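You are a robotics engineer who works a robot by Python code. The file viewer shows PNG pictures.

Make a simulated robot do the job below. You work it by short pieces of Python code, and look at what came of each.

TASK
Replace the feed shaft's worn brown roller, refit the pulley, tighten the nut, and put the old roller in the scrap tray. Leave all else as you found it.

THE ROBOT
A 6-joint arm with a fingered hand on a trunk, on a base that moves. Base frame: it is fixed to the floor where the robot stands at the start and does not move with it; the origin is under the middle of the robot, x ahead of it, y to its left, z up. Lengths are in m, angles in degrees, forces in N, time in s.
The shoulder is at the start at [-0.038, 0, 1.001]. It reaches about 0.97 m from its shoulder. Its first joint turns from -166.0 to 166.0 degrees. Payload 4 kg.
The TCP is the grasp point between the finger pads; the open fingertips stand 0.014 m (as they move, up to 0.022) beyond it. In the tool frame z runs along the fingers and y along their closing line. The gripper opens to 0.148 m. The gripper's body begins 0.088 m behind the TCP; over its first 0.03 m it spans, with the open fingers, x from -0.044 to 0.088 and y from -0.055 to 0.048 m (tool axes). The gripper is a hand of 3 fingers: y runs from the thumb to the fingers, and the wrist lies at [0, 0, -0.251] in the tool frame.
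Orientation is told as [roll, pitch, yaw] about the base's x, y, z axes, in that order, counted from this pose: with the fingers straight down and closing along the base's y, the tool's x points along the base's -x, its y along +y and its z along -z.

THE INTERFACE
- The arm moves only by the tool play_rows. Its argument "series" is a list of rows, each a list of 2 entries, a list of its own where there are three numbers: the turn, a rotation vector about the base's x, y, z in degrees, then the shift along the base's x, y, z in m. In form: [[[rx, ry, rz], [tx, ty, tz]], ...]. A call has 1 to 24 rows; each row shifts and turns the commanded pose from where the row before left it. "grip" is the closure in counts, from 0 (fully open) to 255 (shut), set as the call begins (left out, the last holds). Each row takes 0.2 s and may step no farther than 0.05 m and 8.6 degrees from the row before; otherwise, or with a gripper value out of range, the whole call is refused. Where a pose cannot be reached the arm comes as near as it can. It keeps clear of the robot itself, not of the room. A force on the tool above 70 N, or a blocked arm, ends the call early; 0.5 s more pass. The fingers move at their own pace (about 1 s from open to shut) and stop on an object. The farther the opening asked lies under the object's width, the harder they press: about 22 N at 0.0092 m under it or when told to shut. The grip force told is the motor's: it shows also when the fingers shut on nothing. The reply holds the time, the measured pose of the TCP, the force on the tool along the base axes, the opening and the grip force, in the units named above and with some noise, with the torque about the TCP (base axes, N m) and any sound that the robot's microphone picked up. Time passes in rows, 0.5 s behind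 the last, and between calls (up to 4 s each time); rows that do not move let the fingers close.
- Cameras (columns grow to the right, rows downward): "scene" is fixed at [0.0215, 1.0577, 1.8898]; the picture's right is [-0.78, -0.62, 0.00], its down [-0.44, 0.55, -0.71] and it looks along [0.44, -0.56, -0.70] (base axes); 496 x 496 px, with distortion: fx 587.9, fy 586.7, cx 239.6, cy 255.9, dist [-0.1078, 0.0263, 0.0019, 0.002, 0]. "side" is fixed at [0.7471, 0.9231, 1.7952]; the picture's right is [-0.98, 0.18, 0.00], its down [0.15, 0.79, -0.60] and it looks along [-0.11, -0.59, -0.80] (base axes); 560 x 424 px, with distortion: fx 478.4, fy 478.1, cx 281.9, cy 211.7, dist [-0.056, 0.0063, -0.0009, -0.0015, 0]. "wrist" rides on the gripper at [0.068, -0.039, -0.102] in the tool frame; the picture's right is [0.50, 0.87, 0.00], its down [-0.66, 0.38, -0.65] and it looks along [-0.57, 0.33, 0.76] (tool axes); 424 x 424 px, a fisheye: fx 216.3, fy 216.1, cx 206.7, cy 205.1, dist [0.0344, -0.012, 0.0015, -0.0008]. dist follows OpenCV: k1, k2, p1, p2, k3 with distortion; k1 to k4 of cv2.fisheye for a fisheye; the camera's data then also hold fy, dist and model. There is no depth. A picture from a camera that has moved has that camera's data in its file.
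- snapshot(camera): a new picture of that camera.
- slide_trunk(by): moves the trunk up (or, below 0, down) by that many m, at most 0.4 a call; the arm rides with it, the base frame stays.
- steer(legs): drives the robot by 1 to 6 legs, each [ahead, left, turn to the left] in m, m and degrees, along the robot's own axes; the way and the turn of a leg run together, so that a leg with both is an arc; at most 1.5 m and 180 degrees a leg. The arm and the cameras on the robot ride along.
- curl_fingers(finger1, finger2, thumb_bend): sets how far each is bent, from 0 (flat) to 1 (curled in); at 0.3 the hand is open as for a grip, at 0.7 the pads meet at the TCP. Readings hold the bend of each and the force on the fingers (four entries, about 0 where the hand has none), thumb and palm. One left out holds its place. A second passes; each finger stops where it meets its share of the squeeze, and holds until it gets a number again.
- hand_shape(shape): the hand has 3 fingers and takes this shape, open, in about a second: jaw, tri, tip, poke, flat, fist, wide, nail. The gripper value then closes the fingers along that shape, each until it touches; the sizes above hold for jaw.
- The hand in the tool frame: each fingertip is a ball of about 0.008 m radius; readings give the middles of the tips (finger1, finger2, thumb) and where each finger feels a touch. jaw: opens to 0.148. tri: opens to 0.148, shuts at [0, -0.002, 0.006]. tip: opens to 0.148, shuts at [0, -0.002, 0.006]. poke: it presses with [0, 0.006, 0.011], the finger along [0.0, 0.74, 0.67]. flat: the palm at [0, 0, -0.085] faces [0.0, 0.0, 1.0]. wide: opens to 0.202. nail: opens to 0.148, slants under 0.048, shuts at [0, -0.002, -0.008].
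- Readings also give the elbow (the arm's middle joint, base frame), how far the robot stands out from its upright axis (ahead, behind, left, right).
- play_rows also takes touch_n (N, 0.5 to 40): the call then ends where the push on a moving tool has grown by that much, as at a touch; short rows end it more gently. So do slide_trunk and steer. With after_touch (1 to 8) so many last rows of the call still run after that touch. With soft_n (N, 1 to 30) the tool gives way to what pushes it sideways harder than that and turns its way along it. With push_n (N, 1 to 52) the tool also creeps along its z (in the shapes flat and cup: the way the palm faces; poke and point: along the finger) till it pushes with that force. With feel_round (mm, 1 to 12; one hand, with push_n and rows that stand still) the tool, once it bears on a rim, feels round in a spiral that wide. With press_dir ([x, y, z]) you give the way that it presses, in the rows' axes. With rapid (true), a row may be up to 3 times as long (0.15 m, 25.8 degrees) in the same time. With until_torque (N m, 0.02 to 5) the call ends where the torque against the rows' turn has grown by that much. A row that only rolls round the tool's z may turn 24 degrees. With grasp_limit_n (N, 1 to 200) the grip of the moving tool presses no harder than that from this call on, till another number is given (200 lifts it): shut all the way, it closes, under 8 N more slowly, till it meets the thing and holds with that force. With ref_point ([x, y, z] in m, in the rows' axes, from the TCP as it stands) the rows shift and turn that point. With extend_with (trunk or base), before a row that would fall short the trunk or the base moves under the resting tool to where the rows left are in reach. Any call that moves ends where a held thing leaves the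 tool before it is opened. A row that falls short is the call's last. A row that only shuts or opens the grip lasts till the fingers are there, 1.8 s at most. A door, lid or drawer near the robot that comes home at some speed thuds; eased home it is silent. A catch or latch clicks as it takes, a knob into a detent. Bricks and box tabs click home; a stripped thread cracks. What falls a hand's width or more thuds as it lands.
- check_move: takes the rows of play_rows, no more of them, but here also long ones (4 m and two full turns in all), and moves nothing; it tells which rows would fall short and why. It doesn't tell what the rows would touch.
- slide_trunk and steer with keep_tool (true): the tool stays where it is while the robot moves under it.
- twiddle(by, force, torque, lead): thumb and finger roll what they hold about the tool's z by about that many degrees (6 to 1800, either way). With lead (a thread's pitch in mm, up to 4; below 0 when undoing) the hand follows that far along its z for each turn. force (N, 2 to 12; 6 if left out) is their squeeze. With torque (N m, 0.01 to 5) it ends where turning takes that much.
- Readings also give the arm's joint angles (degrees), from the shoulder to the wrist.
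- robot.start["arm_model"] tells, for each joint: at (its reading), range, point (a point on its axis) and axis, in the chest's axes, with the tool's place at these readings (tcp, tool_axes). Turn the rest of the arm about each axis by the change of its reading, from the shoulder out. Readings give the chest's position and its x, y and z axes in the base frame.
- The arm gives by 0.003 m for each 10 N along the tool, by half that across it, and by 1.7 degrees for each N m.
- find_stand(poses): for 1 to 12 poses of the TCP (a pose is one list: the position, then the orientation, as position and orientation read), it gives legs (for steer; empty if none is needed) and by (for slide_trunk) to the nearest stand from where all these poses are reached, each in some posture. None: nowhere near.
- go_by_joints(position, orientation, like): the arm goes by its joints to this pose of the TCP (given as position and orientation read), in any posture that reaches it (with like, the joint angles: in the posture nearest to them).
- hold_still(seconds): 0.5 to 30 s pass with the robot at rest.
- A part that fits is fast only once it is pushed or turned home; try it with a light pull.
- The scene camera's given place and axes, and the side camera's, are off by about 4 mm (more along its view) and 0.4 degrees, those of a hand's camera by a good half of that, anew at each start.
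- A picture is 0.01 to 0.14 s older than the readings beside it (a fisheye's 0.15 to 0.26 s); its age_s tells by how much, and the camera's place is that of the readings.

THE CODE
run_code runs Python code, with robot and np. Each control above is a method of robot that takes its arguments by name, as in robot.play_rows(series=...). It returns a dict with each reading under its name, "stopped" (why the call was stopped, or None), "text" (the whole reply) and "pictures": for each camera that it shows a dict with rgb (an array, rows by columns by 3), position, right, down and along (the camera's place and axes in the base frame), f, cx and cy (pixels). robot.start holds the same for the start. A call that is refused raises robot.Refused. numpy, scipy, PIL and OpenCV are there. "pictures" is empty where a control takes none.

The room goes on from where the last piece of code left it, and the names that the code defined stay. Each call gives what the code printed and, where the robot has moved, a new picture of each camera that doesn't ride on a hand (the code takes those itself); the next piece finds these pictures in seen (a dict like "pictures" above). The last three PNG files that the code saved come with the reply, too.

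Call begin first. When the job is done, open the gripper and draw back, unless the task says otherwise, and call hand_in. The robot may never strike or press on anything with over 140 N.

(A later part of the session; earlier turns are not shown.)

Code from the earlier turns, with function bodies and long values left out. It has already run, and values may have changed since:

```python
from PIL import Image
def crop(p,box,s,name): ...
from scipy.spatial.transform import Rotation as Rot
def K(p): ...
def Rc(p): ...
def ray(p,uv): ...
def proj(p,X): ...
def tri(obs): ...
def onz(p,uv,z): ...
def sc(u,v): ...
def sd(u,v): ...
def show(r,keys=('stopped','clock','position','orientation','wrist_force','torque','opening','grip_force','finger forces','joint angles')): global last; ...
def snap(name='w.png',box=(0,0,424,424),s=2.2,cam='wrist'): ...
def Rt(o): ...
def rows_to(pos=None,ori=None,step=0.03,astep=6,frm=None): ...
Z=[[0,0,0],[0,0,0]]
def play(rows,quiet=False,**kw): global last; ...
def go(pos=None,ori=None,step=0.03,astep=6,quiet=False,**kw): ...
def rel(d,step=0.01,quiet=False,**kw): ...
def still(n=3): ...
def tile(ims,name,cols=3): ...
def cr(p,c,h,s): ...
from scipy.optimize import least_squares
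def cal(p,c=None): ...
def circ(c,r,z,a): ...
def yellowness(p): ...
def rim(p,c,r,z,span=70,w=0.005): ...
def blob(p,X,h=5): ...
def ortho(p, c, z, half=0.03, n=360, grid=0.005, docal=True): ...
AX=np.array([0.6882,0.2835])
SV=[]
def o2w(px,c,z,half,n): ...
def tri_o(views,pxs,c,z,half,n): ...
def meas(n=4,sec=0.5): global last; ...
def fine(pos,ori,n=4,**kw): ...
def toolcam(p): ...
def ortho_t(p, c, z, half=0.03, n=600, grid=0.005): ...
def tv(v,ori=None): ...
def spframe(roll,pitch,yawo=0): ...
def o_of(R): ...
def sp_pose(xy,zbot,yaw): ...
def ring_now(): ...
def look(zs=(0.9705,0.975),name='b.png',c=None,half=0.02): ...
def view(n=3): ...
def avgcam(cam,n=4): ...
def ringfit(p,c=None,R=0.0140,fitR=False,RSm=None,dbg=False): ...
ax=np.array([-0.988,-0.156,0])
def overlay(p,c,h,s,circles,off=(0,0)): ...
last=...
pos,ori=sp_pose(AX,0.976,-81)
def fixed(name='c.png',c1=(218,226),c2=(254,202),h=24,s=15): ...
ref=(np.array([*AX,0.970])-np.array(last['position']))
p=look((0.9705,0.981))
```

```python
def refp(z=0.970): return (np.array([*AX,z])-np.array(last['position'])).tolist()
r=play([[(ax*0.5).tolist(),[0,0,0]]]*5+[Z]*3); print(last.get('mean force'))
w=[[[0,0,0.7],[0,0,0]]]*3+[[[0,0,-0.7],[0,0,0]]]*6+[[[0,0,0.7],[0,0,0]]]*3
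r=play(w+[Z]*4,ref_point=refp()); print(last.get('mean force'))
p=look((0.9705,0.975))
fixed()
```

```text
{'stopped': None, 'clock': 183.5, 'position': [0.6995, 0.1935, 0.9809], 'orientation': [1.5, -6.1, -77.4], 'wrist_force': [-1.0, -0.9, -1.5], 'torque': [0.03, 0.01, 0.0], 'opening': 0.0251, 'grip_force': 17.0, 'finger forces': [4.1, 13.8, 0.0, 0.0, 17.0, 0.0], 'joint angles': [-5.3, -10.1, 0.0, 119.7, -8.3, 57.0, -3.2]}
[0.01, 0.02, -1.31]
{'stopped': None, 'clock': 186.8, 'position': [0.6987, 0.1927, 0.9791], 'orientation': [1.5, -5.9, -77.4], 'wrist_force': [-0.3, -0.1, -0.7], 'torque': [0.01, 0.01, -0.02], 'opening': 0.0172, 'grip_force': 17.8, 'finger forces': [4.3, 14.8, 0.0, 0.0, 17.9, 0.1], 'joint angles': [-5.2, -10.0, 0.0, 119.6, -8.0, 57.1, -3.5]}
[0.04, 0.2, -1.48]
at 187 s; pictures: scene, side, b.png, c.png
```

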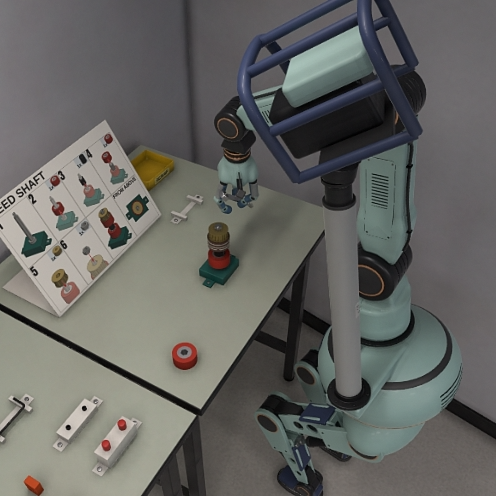

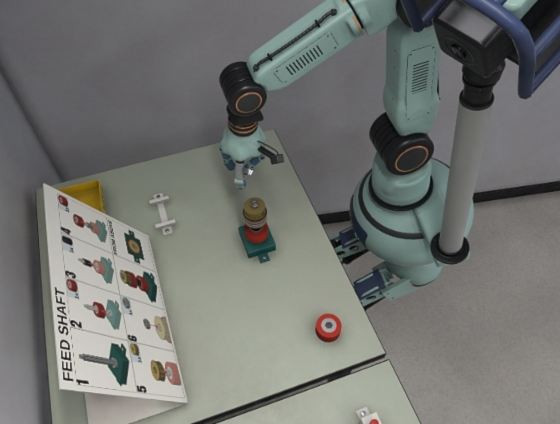

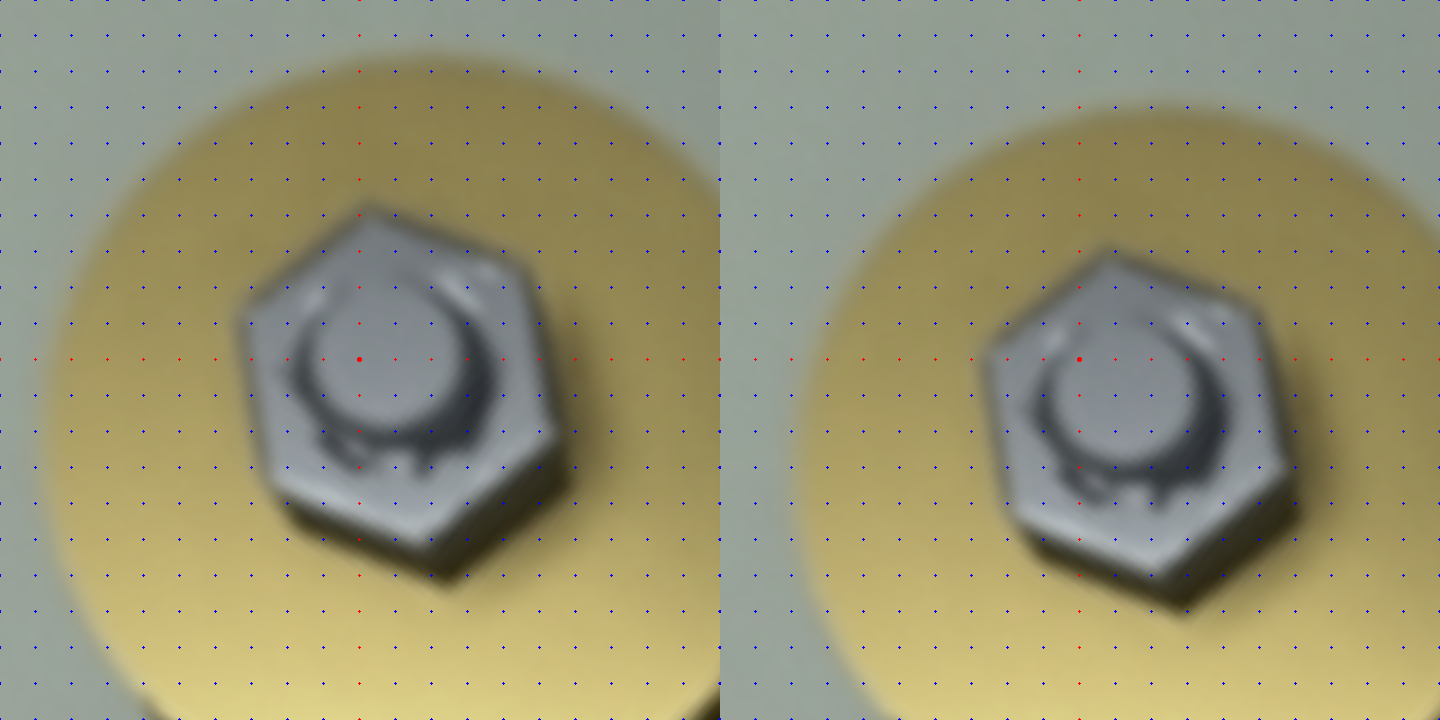

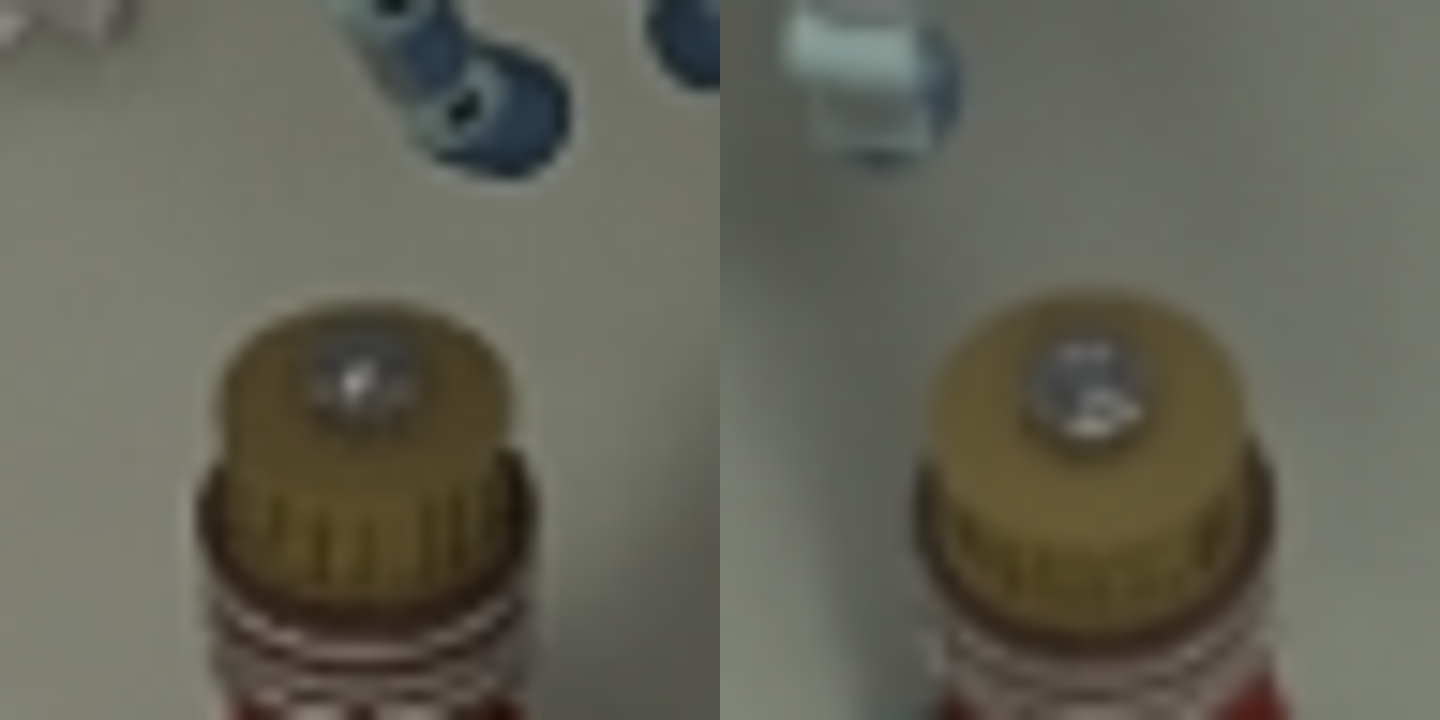

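```python
print(last['text'])
crop(p,(0,0,424,424),2,'a.png')
fixed('c.png',(235,190),(245,160),45,8)
```

```text
clock: 186.8
position: [0.6987, 0.1927, 0.9791]
orientation: [1.5, -5.9, -77.4]
wrist_force: [-0.3, -0.1, -0.7]
mean force: [0.04, 0.2, -1.48]
torque: [0.01, 0.01, -0.02]
opening: 0.0172
grip_force: 17.8
shape: fingers
bend: [0.59, 0.58, 0.69]
finger forces: [4.3, 14.8, 0.0, 0.0, 17.9, 0.1]
fingertips: [[0.0256, 0.0144, 0.005], [-0.0243, 0.0178, 0.007], [-0.0001, -0.0057, 0.0036]]
touch: [[0.0451, 0.017, -0.0688], [-0.0219, 0.0134, 0.0087], [-0.0017, -0.0008, 0.0012]]
joint angles: [-5.2, -10.0, 0.0, 119.6, -8.0, 57.1, -3.5]
elbow: [0.3703, 0.1868, 1.3722]
joints allow a turn about the tool's z of: [170.0, -170.0]
trunk travel left (down, up): [-0.15, 0.167]
robot x, y, heading: [0.3636, 0.1907, 0.2]
stands out: [0.388, 0.316, 0.373, 0.26]
chest position: [0.2973, 0.1895, 1.0055]
chest axes: [[0.9806, -0.0009, -0.1961], [0.0009, 1.0, 0.0], [0.1961, -0.0002, 0.9806]]
at 187 s; pictures: a.png, c.png
```

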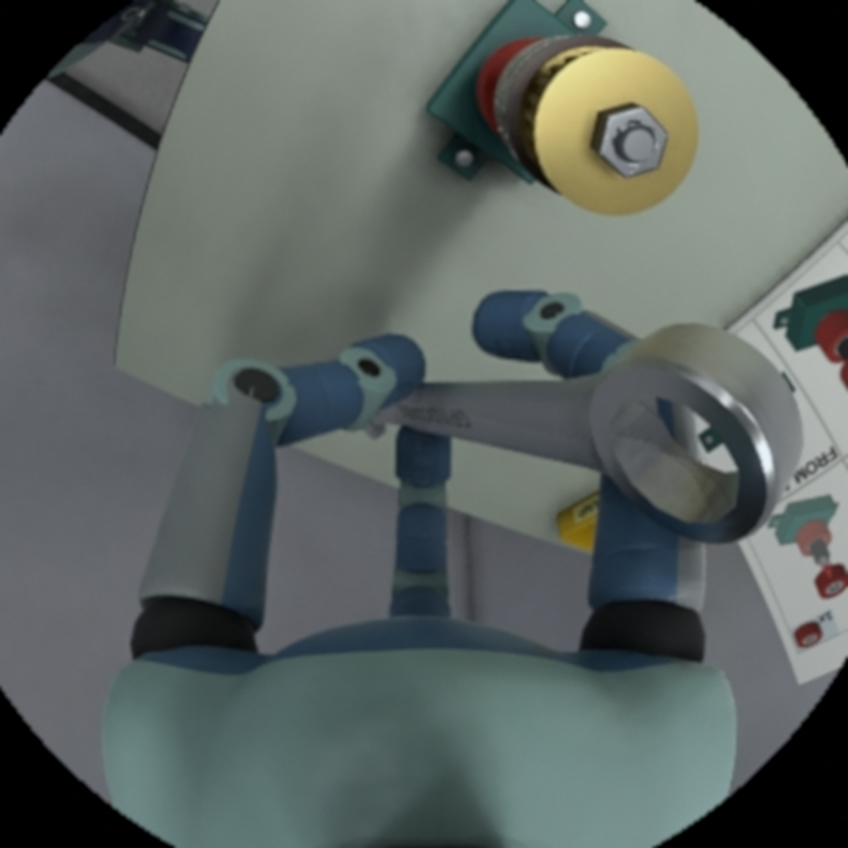

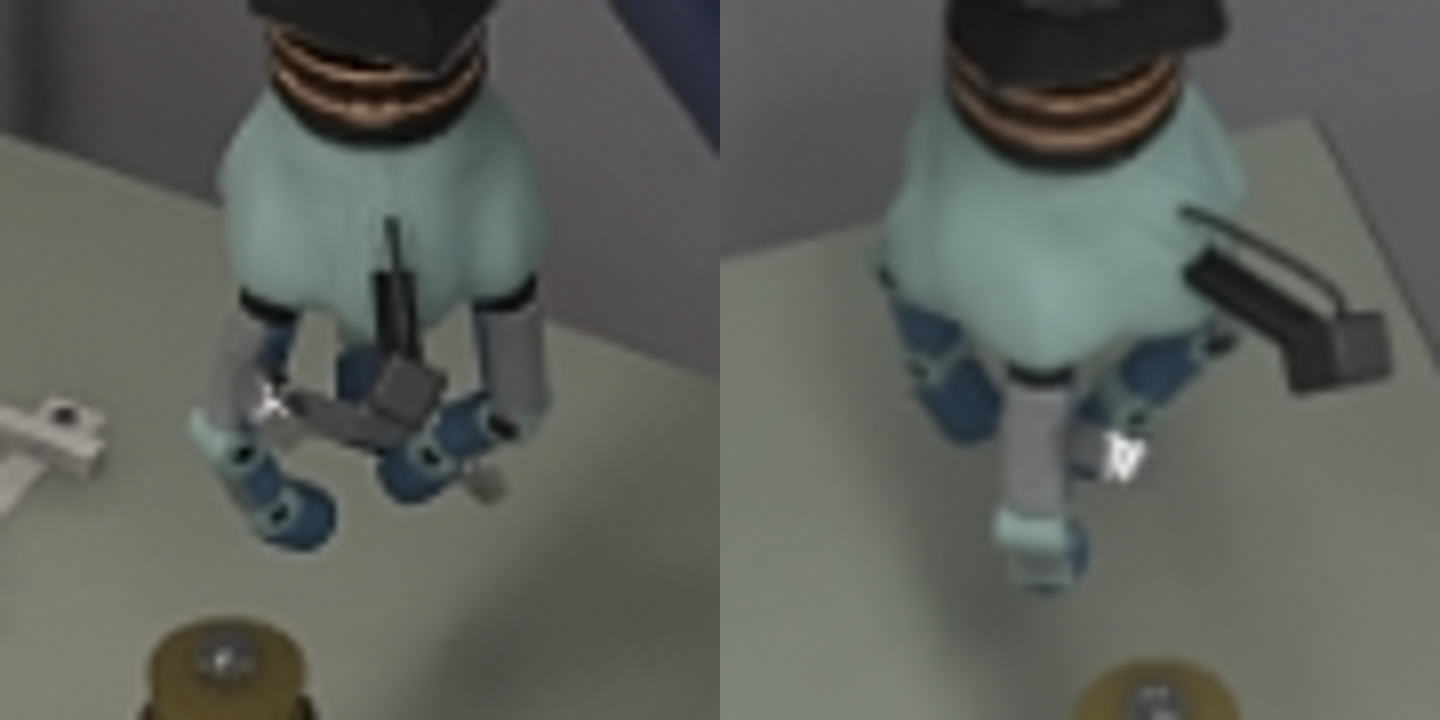

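```python
pb=p
Image.fromarray(pb['rgb']).crop((170,140,424,290)).resize((254*5,150*5),Image.BICUBIC).save('a.png')
q=cal(toolcam(pb))
R=Rt(last['orientation']); T=np.array(last['position'])
for name,pt in (('thumb',[-0.0017,-0.0008,0.0012]),('f2',[-0.0219,0.0134,0.0087]),('f1',[0.0451,0.017,-0.0688])):
    print(name,(proj(q,pt)-[170,140]+.5)*5)
sB=avgcam('scene',6); dB=avgcam('side',6)
tile([cr(sB,(240,200),24,15),cr(dB,(245,170),24,15)],'c.png',2)
```

```text
thumb [174.3475 264.1749]
f2 [191.3522 370.0317]
f1 [812.2104 560.7586]
at 187 s; pictures: a.png, c.png
```

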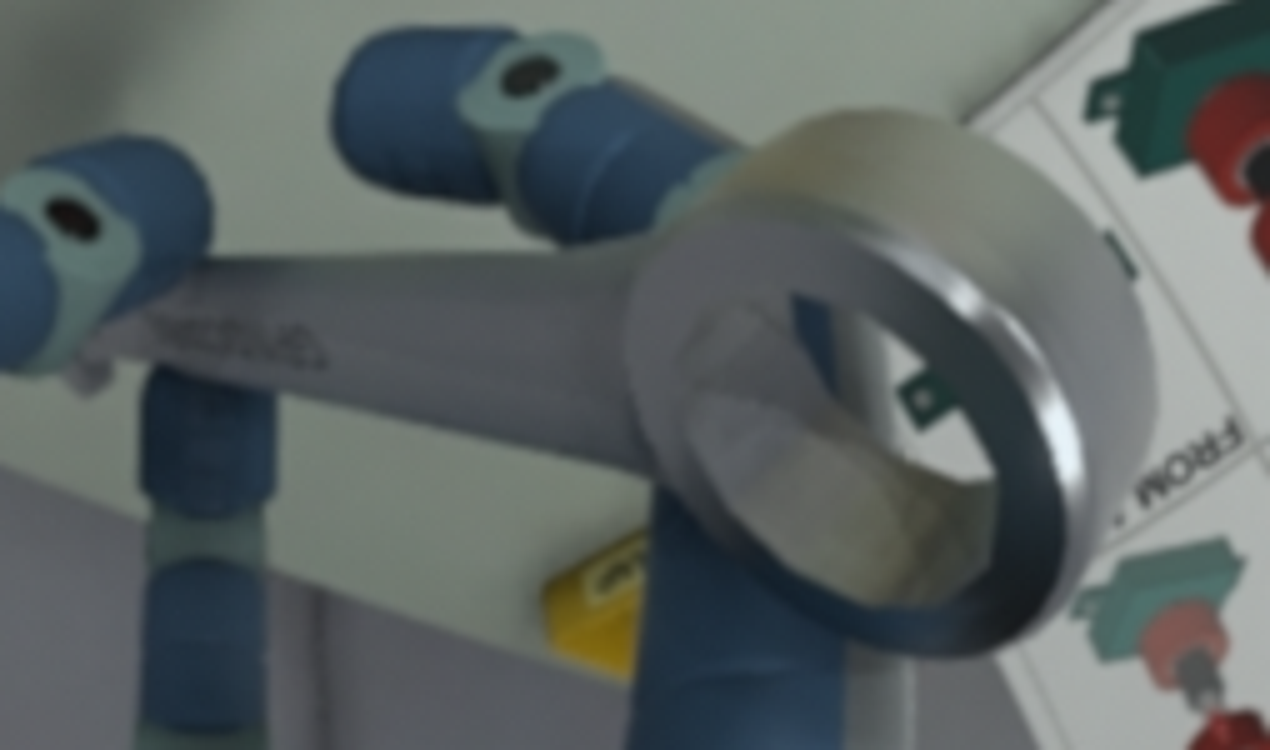

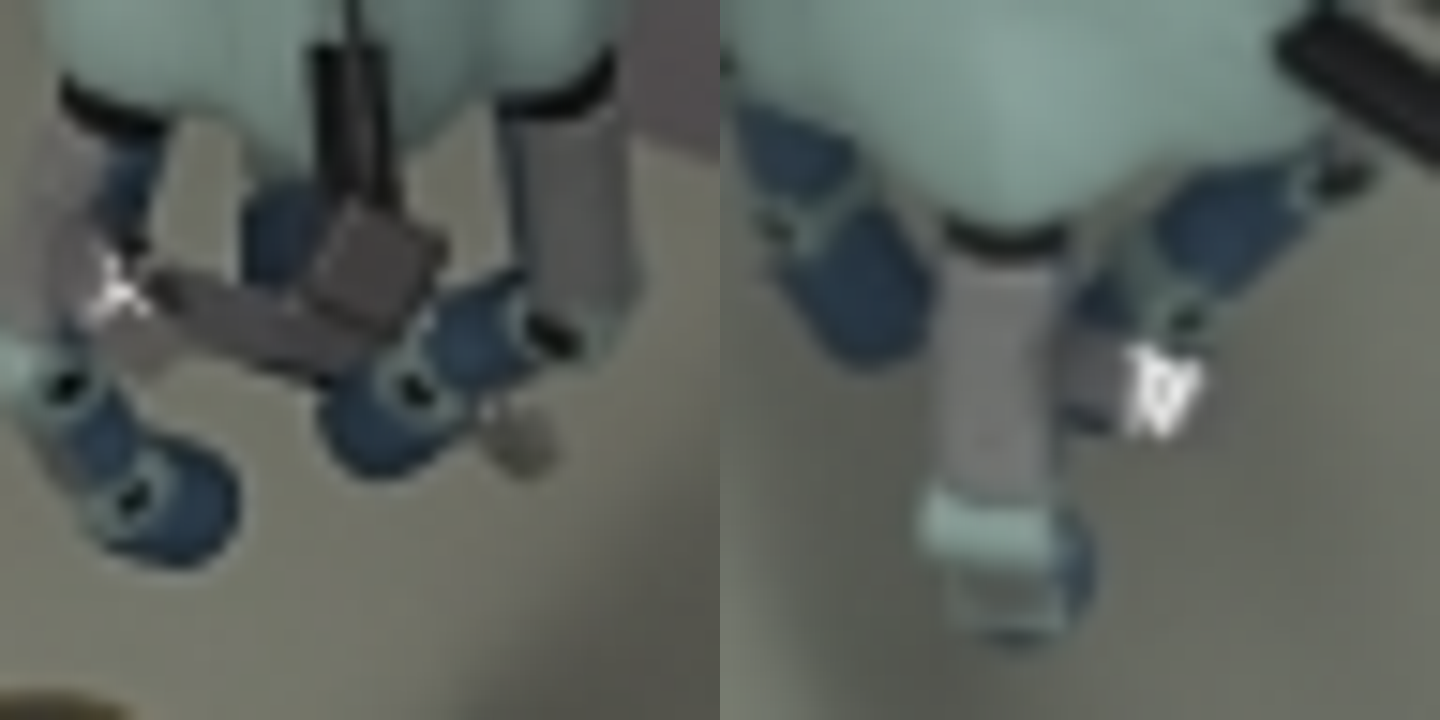

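```python
f5=lambda u:(u[0]/5-.5+170,u[1]/5-.5+140)
top=[(625,330),(640,265),(690,220),(780,200),(880,230),(970,295),(1050,390),(1085,490),(1070,590),(1020,645),(950,660),(850,640),(750,575),(670,480),(635,400)]
bot=[(750,160),(800,120),(870,107),(960,130),(1050,195),(1120,290),(1155,390),(1150,470)]
Dt=np.array([ray(q,f5(u))[1] for u in top]); Db=np.array([ray(q,f5(u))[1] for u in bot]); o=q['position']
def res(x):
    n=np.array([x[3],x[4],np.sqrt(max(1e-6,1-x[3]**2-x[4]**2))]); out=[]
    for D,cc in ((Dt,x[:3]),(Db,x[:3]+n*x[5])):
        X=o+D*(((cc-o)@n)/(D@n))[:,None]; out+=list(np.linalg.norm(X-cc,axis=1)-0.0137)
    return np.array(out)
s=least_squares(res,[0.055,0.005,-0.065,0.6,0.3,0.011],x_scale=[.001,.001,.001,.05,.05,.001]); x=s.x
n=np.array([x[3],x[4],np.sqrt(1-x[3]**2-x[4]**2)]); print(x,n,np.std(s.fun))
rc=x[:3]
# long axis: in ring plane, through the lettering ray
for u in ((240,345),(160,330),(110,345),(88,380)):
    d=ray(q,f5(u))[1]; X=o+d*((rc+n*0.001-o)@n)/(d@n); print(u,X,np.linalg.norm(X-rc),(rc-X)/np.linalg.norm(X-rc))
mid=np.array([-0.0118,0.0063,0.005]); print((rc+n*0.004-mid),np.linalg.norm(rc+n*0.004-mid),(rc+n*0.004-mid)@n)
```

```text
[ 0.0534  0.0047 -0.0719  0.5931  0.5879  0.0089] [0.5931 0.5879 0.5501] 0.00020144605808191372
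(240, 345) [ 0.004   0.0041 -0.0163] 0.07438685679458044 [ 0.6638  0.0071 -0.7478]
(160, 330) [-0.013   0.0035  0.0027] 0.09991693879694423 [ 0.6642  0.0121 -0.7474]
(110, 345) [-0.0356  0.0067  0.0237] 0.13064889005291658 [ 0.6814 -0.0158 -0.7317]
(88, 380) [-0.0618  0.0145  0.0436] 0.16341627915258494 [ 0.7049 -0.0603 -0.7068]
[ 0.0676  0.0007 -0.0747] 0.10075611197743006 -0.0006120917832747482
at 187 s; pictures: none, as the robot has not moved
```

```python
qq=cal(toolcam(SV[5])); e=np.array([np.cos(np.radians(30)),np.sin(np.radians(30)),0]); nn=np.array([e[1],-e[0],0])
J=[]
for u in ((633,370),(545,316),(645,620)):
    o,d=ray(qq,(u[0]/2-.5,u[1]/2-.5)); X=o+d*((0.009-o@nn)/(d@nn)); J.append(X-0.009*nn); print('joint',J[-1],J[-1]@e)
uS=rc+n*0.004-mid; uS-=n*(uS@n); uS/=np.linalg.norm(uS); RSb=np.stack([uS,np.cross(n,uS),n],1); print(RSb)
pts={'f1tip':([0.0256,0.0144,0.005],0.009),'f1dist':(J[1],0.011),'f1knuck':(J[0],0.012),'f1base':(J[2],0.014),'f2tip':([-0.0243,0.0178,0.007],0.009),'f2knuck':(J[0]*[-1,1,1],0.012),'cam':([0.075,-0.043,-0.11],0.025),'open':(mid-0.092*uS,0.004),'ring':(rc+n*0.005,0.006)}
def lay(yaw,incl):
    Rs=Rt([0,incl,yaw]); return Rs@RSb.T
for incl in (12,16,20):
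    R=lay(0,incl); print(incl,o_of(R),{k:round((R@(np.array(v[0])-mid))[2]-v[1],4) for k,v in pts.items()})
for G,yaw in (([0.78,0.11,0.87],-20),([0.78,0.12,0.87],-45),([0.79,0.13,0.87],-81)):
    R=lay(yaw,16); pos=np.array(G)-R@mid
    rows=rows_to([pos[0],pos[1],0.96],None,1,400)+rows_to(pos,o_of(R),0.03,10,frm=([pos[0],pos[1],0.96],last['orientation']))
    print(yaw,o_of(R),'wrist',pos-R[:,2]*0.251,robot.check_move(series=rows)['text'])
```

```text
joint [ 0.0464  0.0268 -0.0399] 0.05354442923342784
joint [ 0.0369  0.0213 -0.0093] 0.04261176278382647
joint [ 0.034   0.0196 -0.0852] 0.03920810631899545
[[ 0.6742 -0.4401  0.5931]
 [ 0.0108  0.8089  0.5879]
 [-0.7385 -0.3899  0.5501]]
12 [-39.6337 -26.1037  29.3477] {'f1tip': np.float64(-0.0301), 'f1dist': np.float64(-0.0311), 'f1knuck': np.float64(-0.0183), 'f1base': np.float64(0.0206), 'f2tip': np.float64(-0.0115), 'f2knuck': np.float64(0.0225), 'cam': np.float64(0.0446), 'open': np.float64(-0.0231), 'ring': np.float64(0.0146)}
16 [-37.5114 -22.6017  28.4721] {'f1tip': np.float64(-0.0279), 'f1dist': np.float64(-0.0277), 'f1knuck': np.float64(-0.013), 'f1base': np.float64(0.027), 'f2tip': np.float64(-0.0121), 'f2knuck': np.float64(0.0226), 'cam': np.float64(0.0536), 'open': np.float64(-0.0294), 'ring': np.float64(0.0214)}
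20 [-35.4949 -19.0732  27.7544] {'f1tip': np.float64(-0.0257), 'f1dist': np.float64(-0.0241), 'f1knuck': np.float64(-0.0077), 'f1base': np.float64(0.0331), 'f2tip': np.float64(-0.0128), 'f2knuck': np.float64(0.0226), 'cam': np.float64(0.0622), 'open': np.float64(-0.0355), 'ring': np.float64(0.0281)}
-20 [-37.5114 -22.6017   8.4721] wrist [0.6683 0.2459 1.0565] every row is in reach
fingertips at the last pose, as now bent (base frame): [[0.747, 0.112, 0.853], [0.794, 0.121, 0.869], [0.767, 0.101, 0.875]]
-45 [-37.5114 -22.6017 -16.5279] wrist [0.7362 0.2904 1.0565] every row is in reach
fingertips at the last pose, as now bent (base frame): [[0.75, 0.136, 0.853], [0.797, 0.124, 0.868], [0.765, 0.117, 0.875]]
-81 [-37.5114 -22.6017 -52.5279] wrist [0.8547 0.2936 1.0565] every row is in reach
fingertips at the last pose, as now bent (base frame): [[0.775, 0.161, 0.853], [0.806, 0.124, 0.868], [0.776, 0.137, 0.875]]
at 187 s; pictures: scene, side
```

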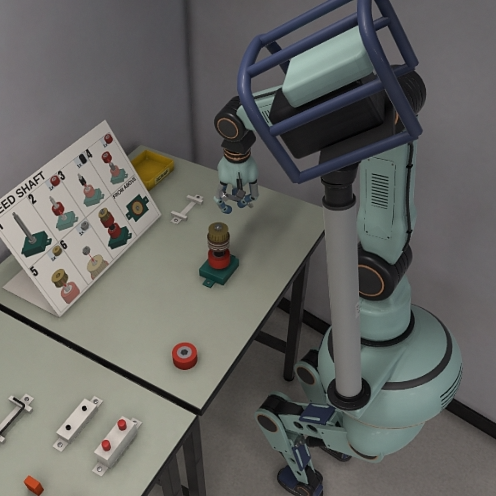

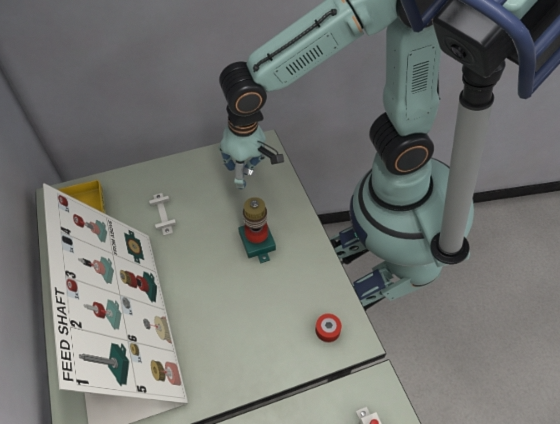

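```python
def st(r=None):
    r=last if r is None else r
    print('pos',r['position'],'ori',r['orientation'],'F',r.get('mean force',r['wrist_force']),'T',r['torque'],'op',r['opening'],'ff',r['finger forces'],'touch',r.get('touch'),'stop',r['stopped'])
    for l in r['text'].split('\n'):
        if ':' not in l or l.split(':')[0] not in r or 'sound' in l.lower(): print('  >>',l)
go([0.80,0.13,0.935],None,step=0.01,quiet=True); st()
R=lay(-81,15); G=np.array([0.80,0.13,0.885]); pos=G-R@mid
go(pos,o_of(R),step=0.005,astep=2.5,quiet=True); st(still(3))
p=view(2); crop(p,(0,0,424,424),2,'a.png')
fixed('c.png',(205,205),(200,180),60,6)
```

```text
pos [0.8007, 0.1305, 0.9373] ori [1.5, -6.2, -77.2] F [0.6, -1.0, -1.6] T [-0.02, 0.01, 0.02] op 0.0172 ff [4.1, 14.9, 0.0, 0.0, 17.9, 0.1] touch [[0.0456, 0.0166, -0.0692], [-0.0219, 0.0146, 0.0091], [-0.0019, -0.0011, 0.0003]] stop None
pos [0.7918, 0.1397, 0.8876] ori [-38.1, -23.4, -52.4] F [-0.08, 0.11, -1.39] T [0.01, -0.02, -0.01] op 0.0171 ff [4.0, 15.2, 0.1, 0.0, 17.6, 0.1] touch [[0.0453, 0.0166, -0.0693], [-0.0231, 0.014, 0.0089], [-0.001, -0.0009, 0.0012]] stop None
at 194 s; pictures: scene, side, a.png, c.png
```

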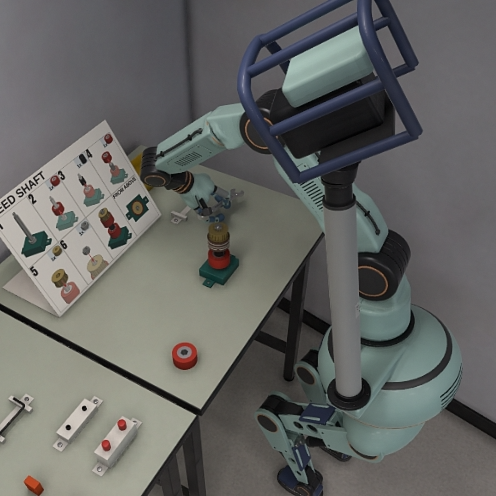

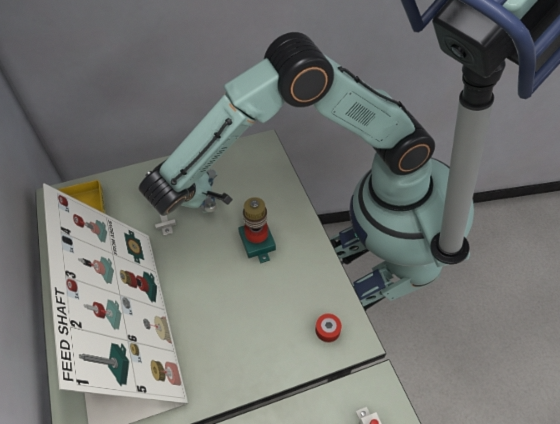

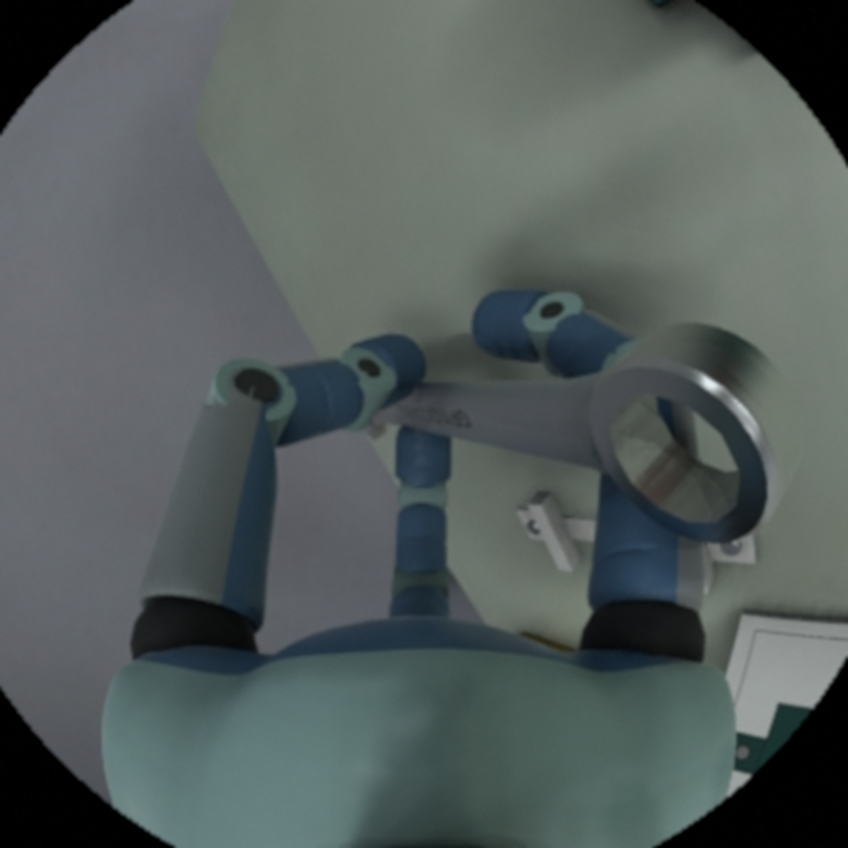

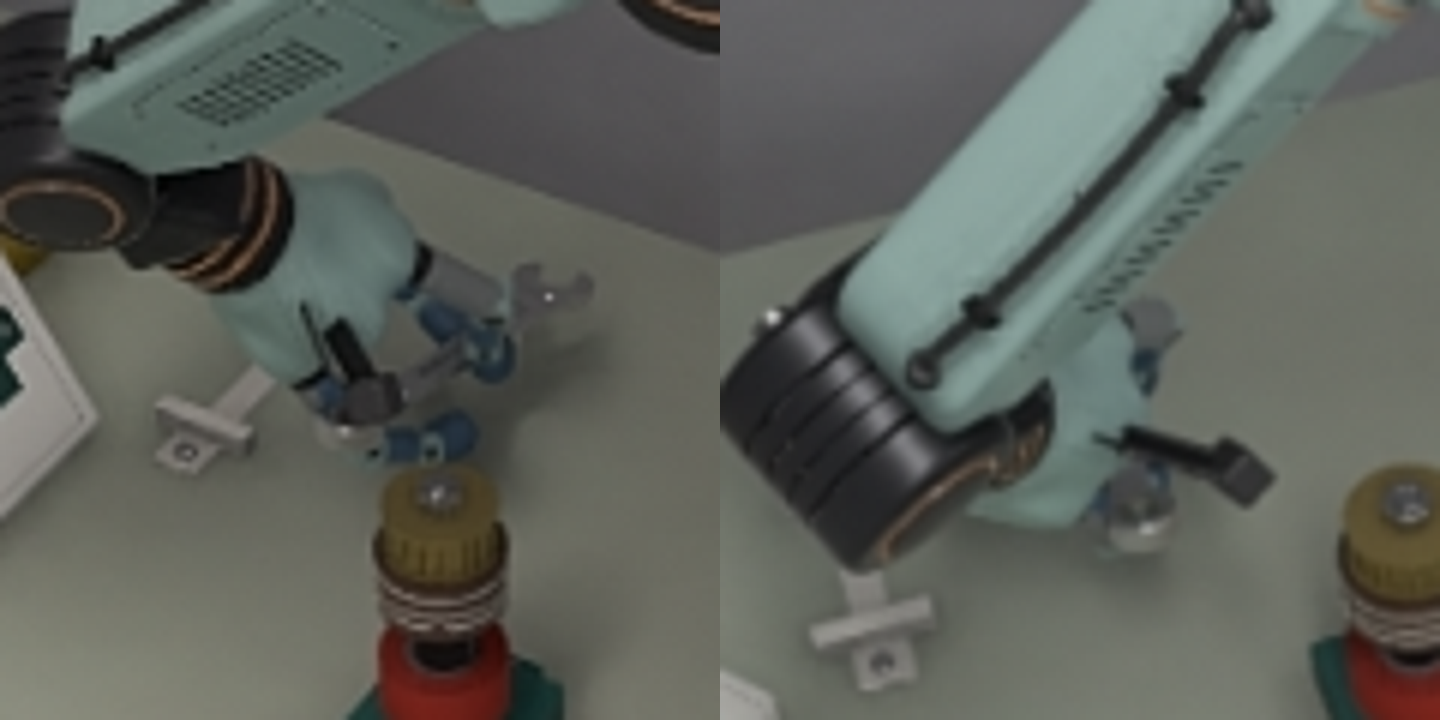

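```python
rel([0,0,-0.024],step=0.002,touch_n=2,quiet=True); st(still(3))
for i in range(7):
    r=rel([0,0,-0.002],step=0.001,touch_n=2,quiet=True); s_=r['stopped']; r=still(5); st()
    if s_ or r['mean force'][2]>-0.7: break
p=view(2); crop(p,(0,0,424,424),2,'a.png')
fixed('c.png',(215,205),(200,190),40,9)
```

```text
pos [0.7904, 0.1401, 0.8621] ori [-38.1, -23.4, -52.4] F [-0.03, 0.04, -1.73] T [0.05, 0.0, 0.03] op 0.0171 ff [3.9, 15.2, 0.0, 0.1, 17.5, 0.0] touch [[0.0455, 0.0176, -0.0701], [-0.0232, 0.0142, 0.0091], [-0.0022, -0.001, 0.0006]] stop None
pos [0.7897, 0.1397, 0.8591] ori [-38.1, -23.4, -52.4] F [-0.08, -0.05, -1.53] T [0.04, -0.03, 0.01] op 0.0171 ff [3.9, 15.3, 0.0, 0.0, 17.6, 0.0] touch [[0.0448, 0.017, -0.0694], [-0.023, 0.014, 0.0095], [-0.002, -0.001, 0.0009]] stop None
pos [0.7897, 0.1398, 0.8581] ori [-38.0, -23.5, -52.4] F [0.19, 0.12, -1.18] T [-0.01, 0.02, -0.02] op 0.0171 ff [3.9, 15.2, 0.1, 0.0, 17.6, 0.1] touch [[0.0449, 0.0172, -0.0687], [-0.023, 0.0144, 0.0092], [-0.0023, -0.0011, 0.0011]] stop None
pos [0.7888, 0.1401, 0.8563] ori [-37.9, -23.4, -52.3] F [-0.03, -0.02, -1.33] T [-0.01, 0.0, -0.01] op 0.0171 ff [3.9, 15.3, 0.0, 0.0, 17.5, 0.0] touch [[0.0443, 0.0161, -0.0685], [-0.0234, 0.0142, 0.0087], [-0.0015, -0.0009, 0.0004]] stop None
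pos [0.7897, 0.14, 0.8535] ori [-37.9, -23.4, -52.3] F [0.02, 0.21, -1.26] T [-0.02, -0.01, 0.0] op 0.0171 ff [3.9, 15.0, 0.0, 0.1, 17.6, 0.0] touch [[0.0451, 0.0175, -0.0684], [-0.0231, 0.0139, 0.009], [-0.002, -0.0009, 0.001]] stop None
pos [0.7895, 0.1409, 0.8518] ori [-37.9, -23.4, -52.3] F [0.0, 0.08, -1.39] T [0.02, 0.01, 0.07] op 0.0171 ff [3.9, 15.2, 0.0, 0.0, 17.5, 0.0] touch [[0.0444, 0.0175, -0.0691], [-0.0231, 0.0134, 0.0091], [-0.0019, -0.0012, 0.0001]] stop None
{'stopped': "stopped in row 2: the force on the tool changed by as much as was asked; the commanded pose now lies on the row's line, as far along as the tool got", 'clock': 208.5, 'position': [0.7892, 0.1397, 0.8496], 'orientation': [-38.0, -23.5, -52.3], 'wrist_force': [0.2, 0.4, -0.5], 'torque': [-0.07, -0.03, 0.01], 'opening': 0.0167, 'grip_force': 18.7, 'finger forces': [4.2, 14.9, 0.0, 0.1, 17.7, 0.1], 'joint angles': [-11.7, 31.2, 0.0, 93.5, -36.6, 77.7, 1.5]}
pos [0.7891, 0.1397, 0.8496] ori [-38.0, -23.5, -52.3] F [-0.07, 0.24, -0.2] T [-0.09, -0.05, 0.02] op 0.0167 ff [4.1, 14.9, 0.0, 0.0, 17.8, 0.0] touch [[0.0457, 0.0174, -0.0683], [-0.0239, 0.0137, 0.0089], [-0.002, -0.0009, 0.0007]] stop None
at 210 s; pictures: scene, side, a.png, c.png
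```

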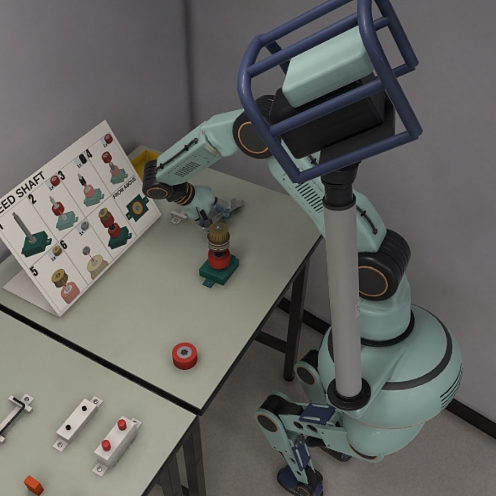

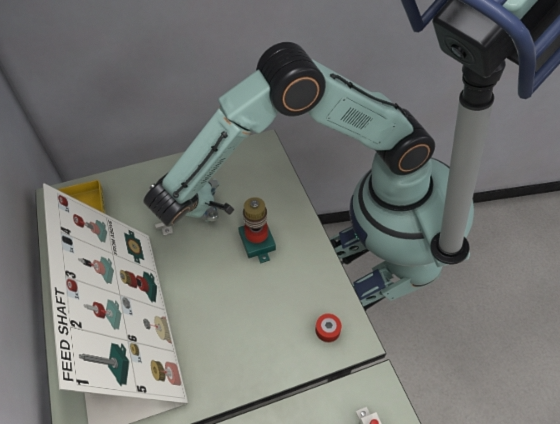

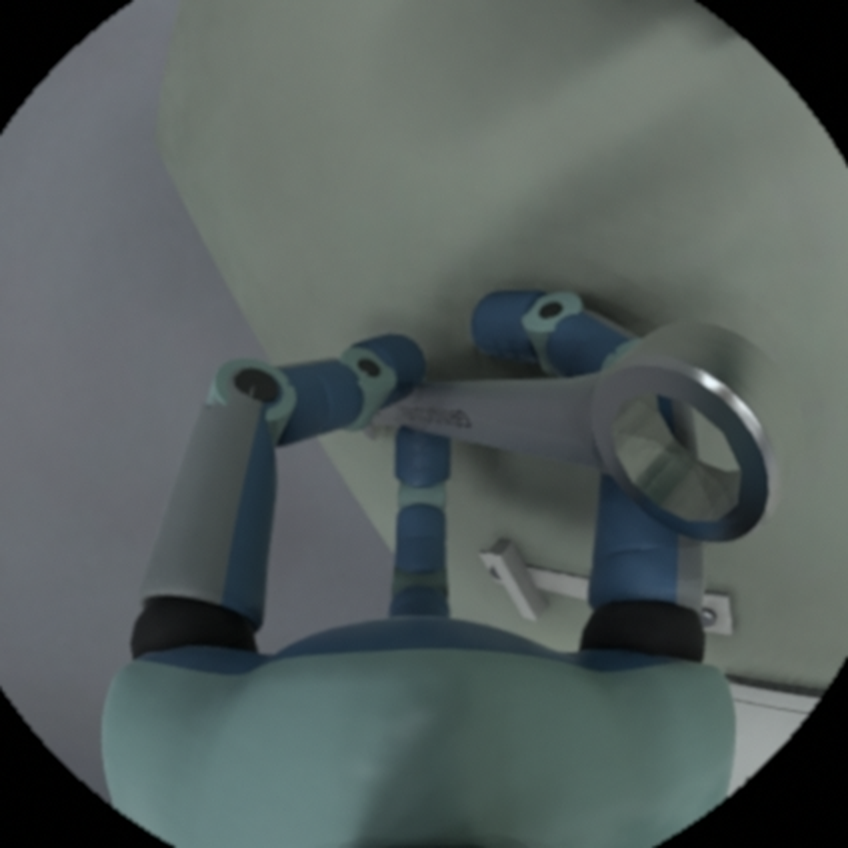

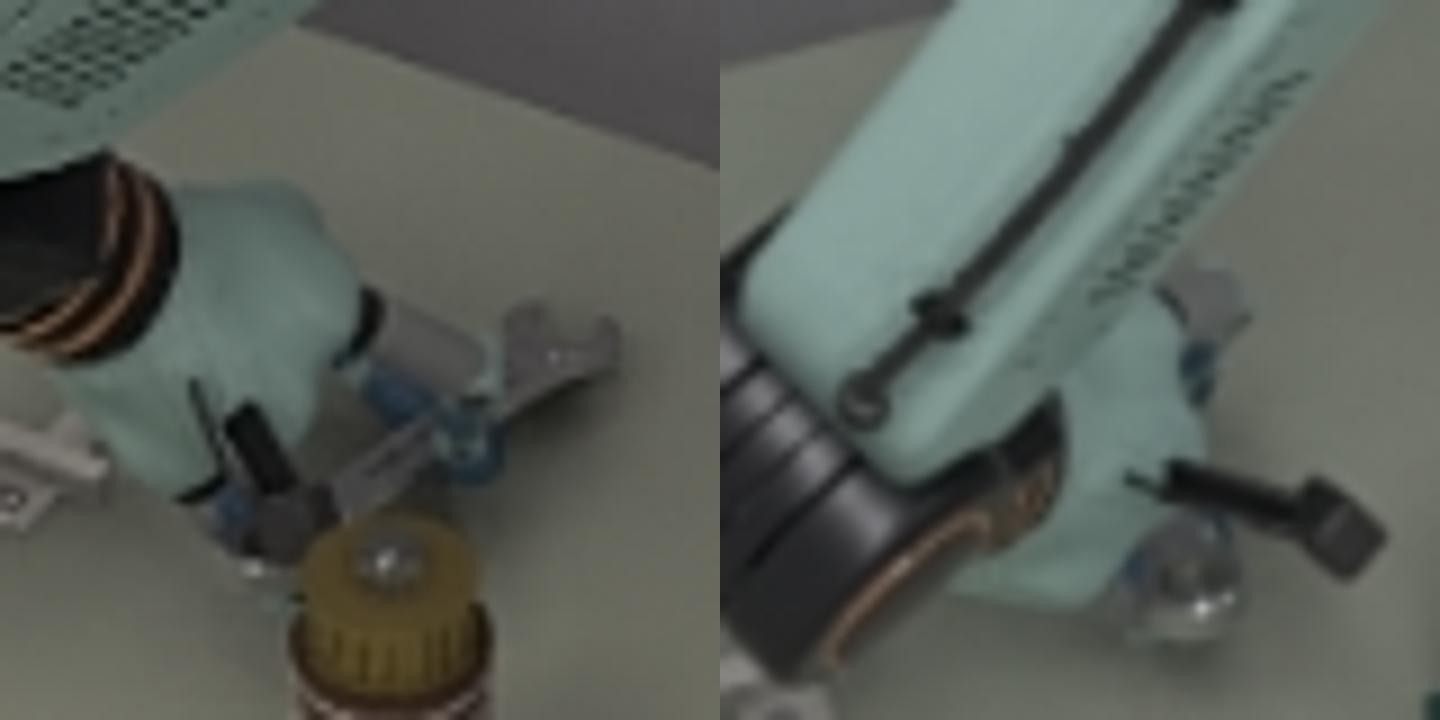

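```python
ims=[]
for tb in (0.71,0.695,0.68,0.665,0.65,0.63):
    last=robot.curl_fingers(thumb_bend=tb); print(tb,last['bend'],last['fingertips']); st()
    ims.append(Image.fromarray(view(1)['rgb']).resize((480,480),Image.BICUBIC))
    if last['finger forces'][4]<0.3: break
tile(ims,'a.png',3)
fixed('c.png',(215,205),(200,190),40,9)
```

```text
0.71 [0.61, 0.6, 0.7] [[0.0275, 0.0047, 0.0039], [-0.0219, 0.0124, 0.0058], [-0.0001, -0.0066, 0.0049]]
pos [0.7892, 0.1395, 0.8494] ori [-38.0, -23.4, -52.4] F [0.03, -0.31, -0.55] T [-0.07, 0.01, -0.02] op 0.0152 ff [1.2, 0.0, 0.0, 0.0, 0.2, 0.0] touch [[0.0258, -0.0002, -0.0006], None, None] stop None
at 211 s; pictures: scene, side, a.png, c.png
```

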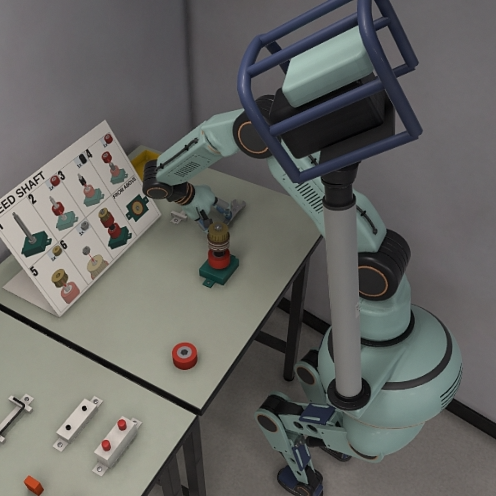

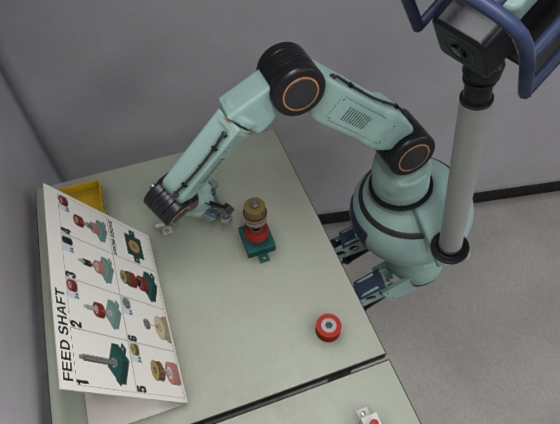

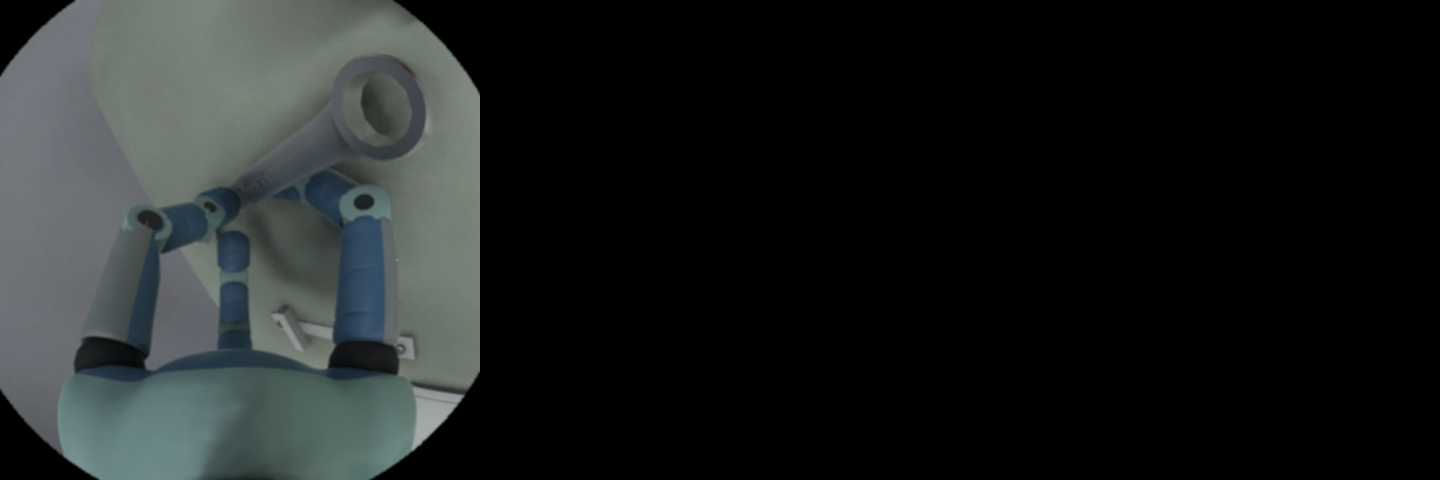

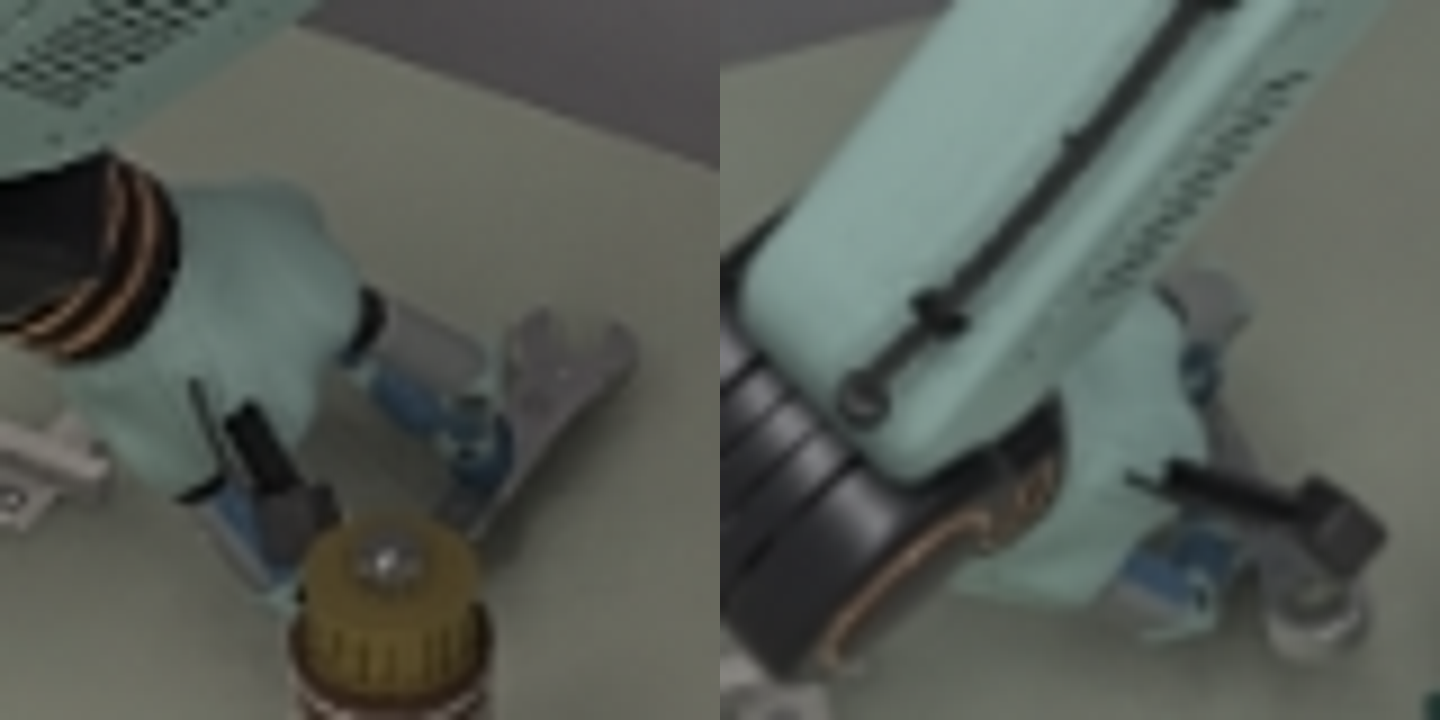

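```python
last=robot.curl_fingers(finger2=0.52,thumb_bend=0.5); st()
f1=np.array(last['fingertips'][0]); print(np.array(last['position'])+tv(f1))
rv=Rot.from_matrix(Rt([0,0,-68])@Rt(last['orientation']).T).as_rotvec(degrees=True)
ims=[]
for i in range(4):
    r=play([[(rv/4/8).tolist(),[0.0002,0,0.00005]]]*8+[Z]*2,ref_point=tv(f1).tolist(),touch_n=4,quiet=True); st()
    ims.append(Image.fromarray(view(1)['rgb']).resize((636,636),Image.BICUBIC))
    if r['stopped']: break
tile(ims,'a.png',2)
```

```text
pos [0.7892, 0.1396, 0.8494] ori [-38.0, -23.4, -52.4] F [0.15, -0.04, -0.92] T [0.0, -0.01, 0.01] op 0.0414 ff [0.9, 0.0, 0.0, 0.0, 0.0, 0.1] touch [[0.0266, 0.0014, -0.0017], None, None] stop None
[0.776  0.1607 0.8326]
pos [0.7893, 0.1383, 0.8489] ori [-27.3, -18.9, -58.2] F [-0.31, 0.16, -1.18] T [-0.02, -0.02, -0.02] op 0.0416 ff [1.0, 0.0, 0.0, 0.0, 0.0, 0.0] touch [[0.0271, 0.0015, -0.0021], None, None] stop None
pos [0.7891, 0.1347, 0.8465] ori [-18.0, -13.1, -62.2] F [0.46, -0.06, -0.79] T [-0.05, -0.01, -0.01] op 0.0416 ff [0.9, 0.0, 0.0, 0.0, 0.0, 0.0] touch [[0.0306, 0.003, -0.0056], None, None] stop None
pos [0.7891, 0.1331, 0.8434] ori [-8.6, -6.8, -65.7] F [0.09, 0.24, 0.39] T [-0.01, 0.0, -0.01] op 0.0426 ff [0.0, 0.1, 0.1, 0.1, 0.0, 0.0] touch None stop None
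pos [0.7888, 0.1317, 0.8395] ori [-0.2, -0.2, -68.2] F [0.42, 0.34, 0.17] T [0.04, -0.04, 0.01] op 0.0426 ff [0.0, 0.0, 0.0, 0.0, 0.0, 0.0] touch None stop None
at 221 s; pictures: scene, side, a.png
```

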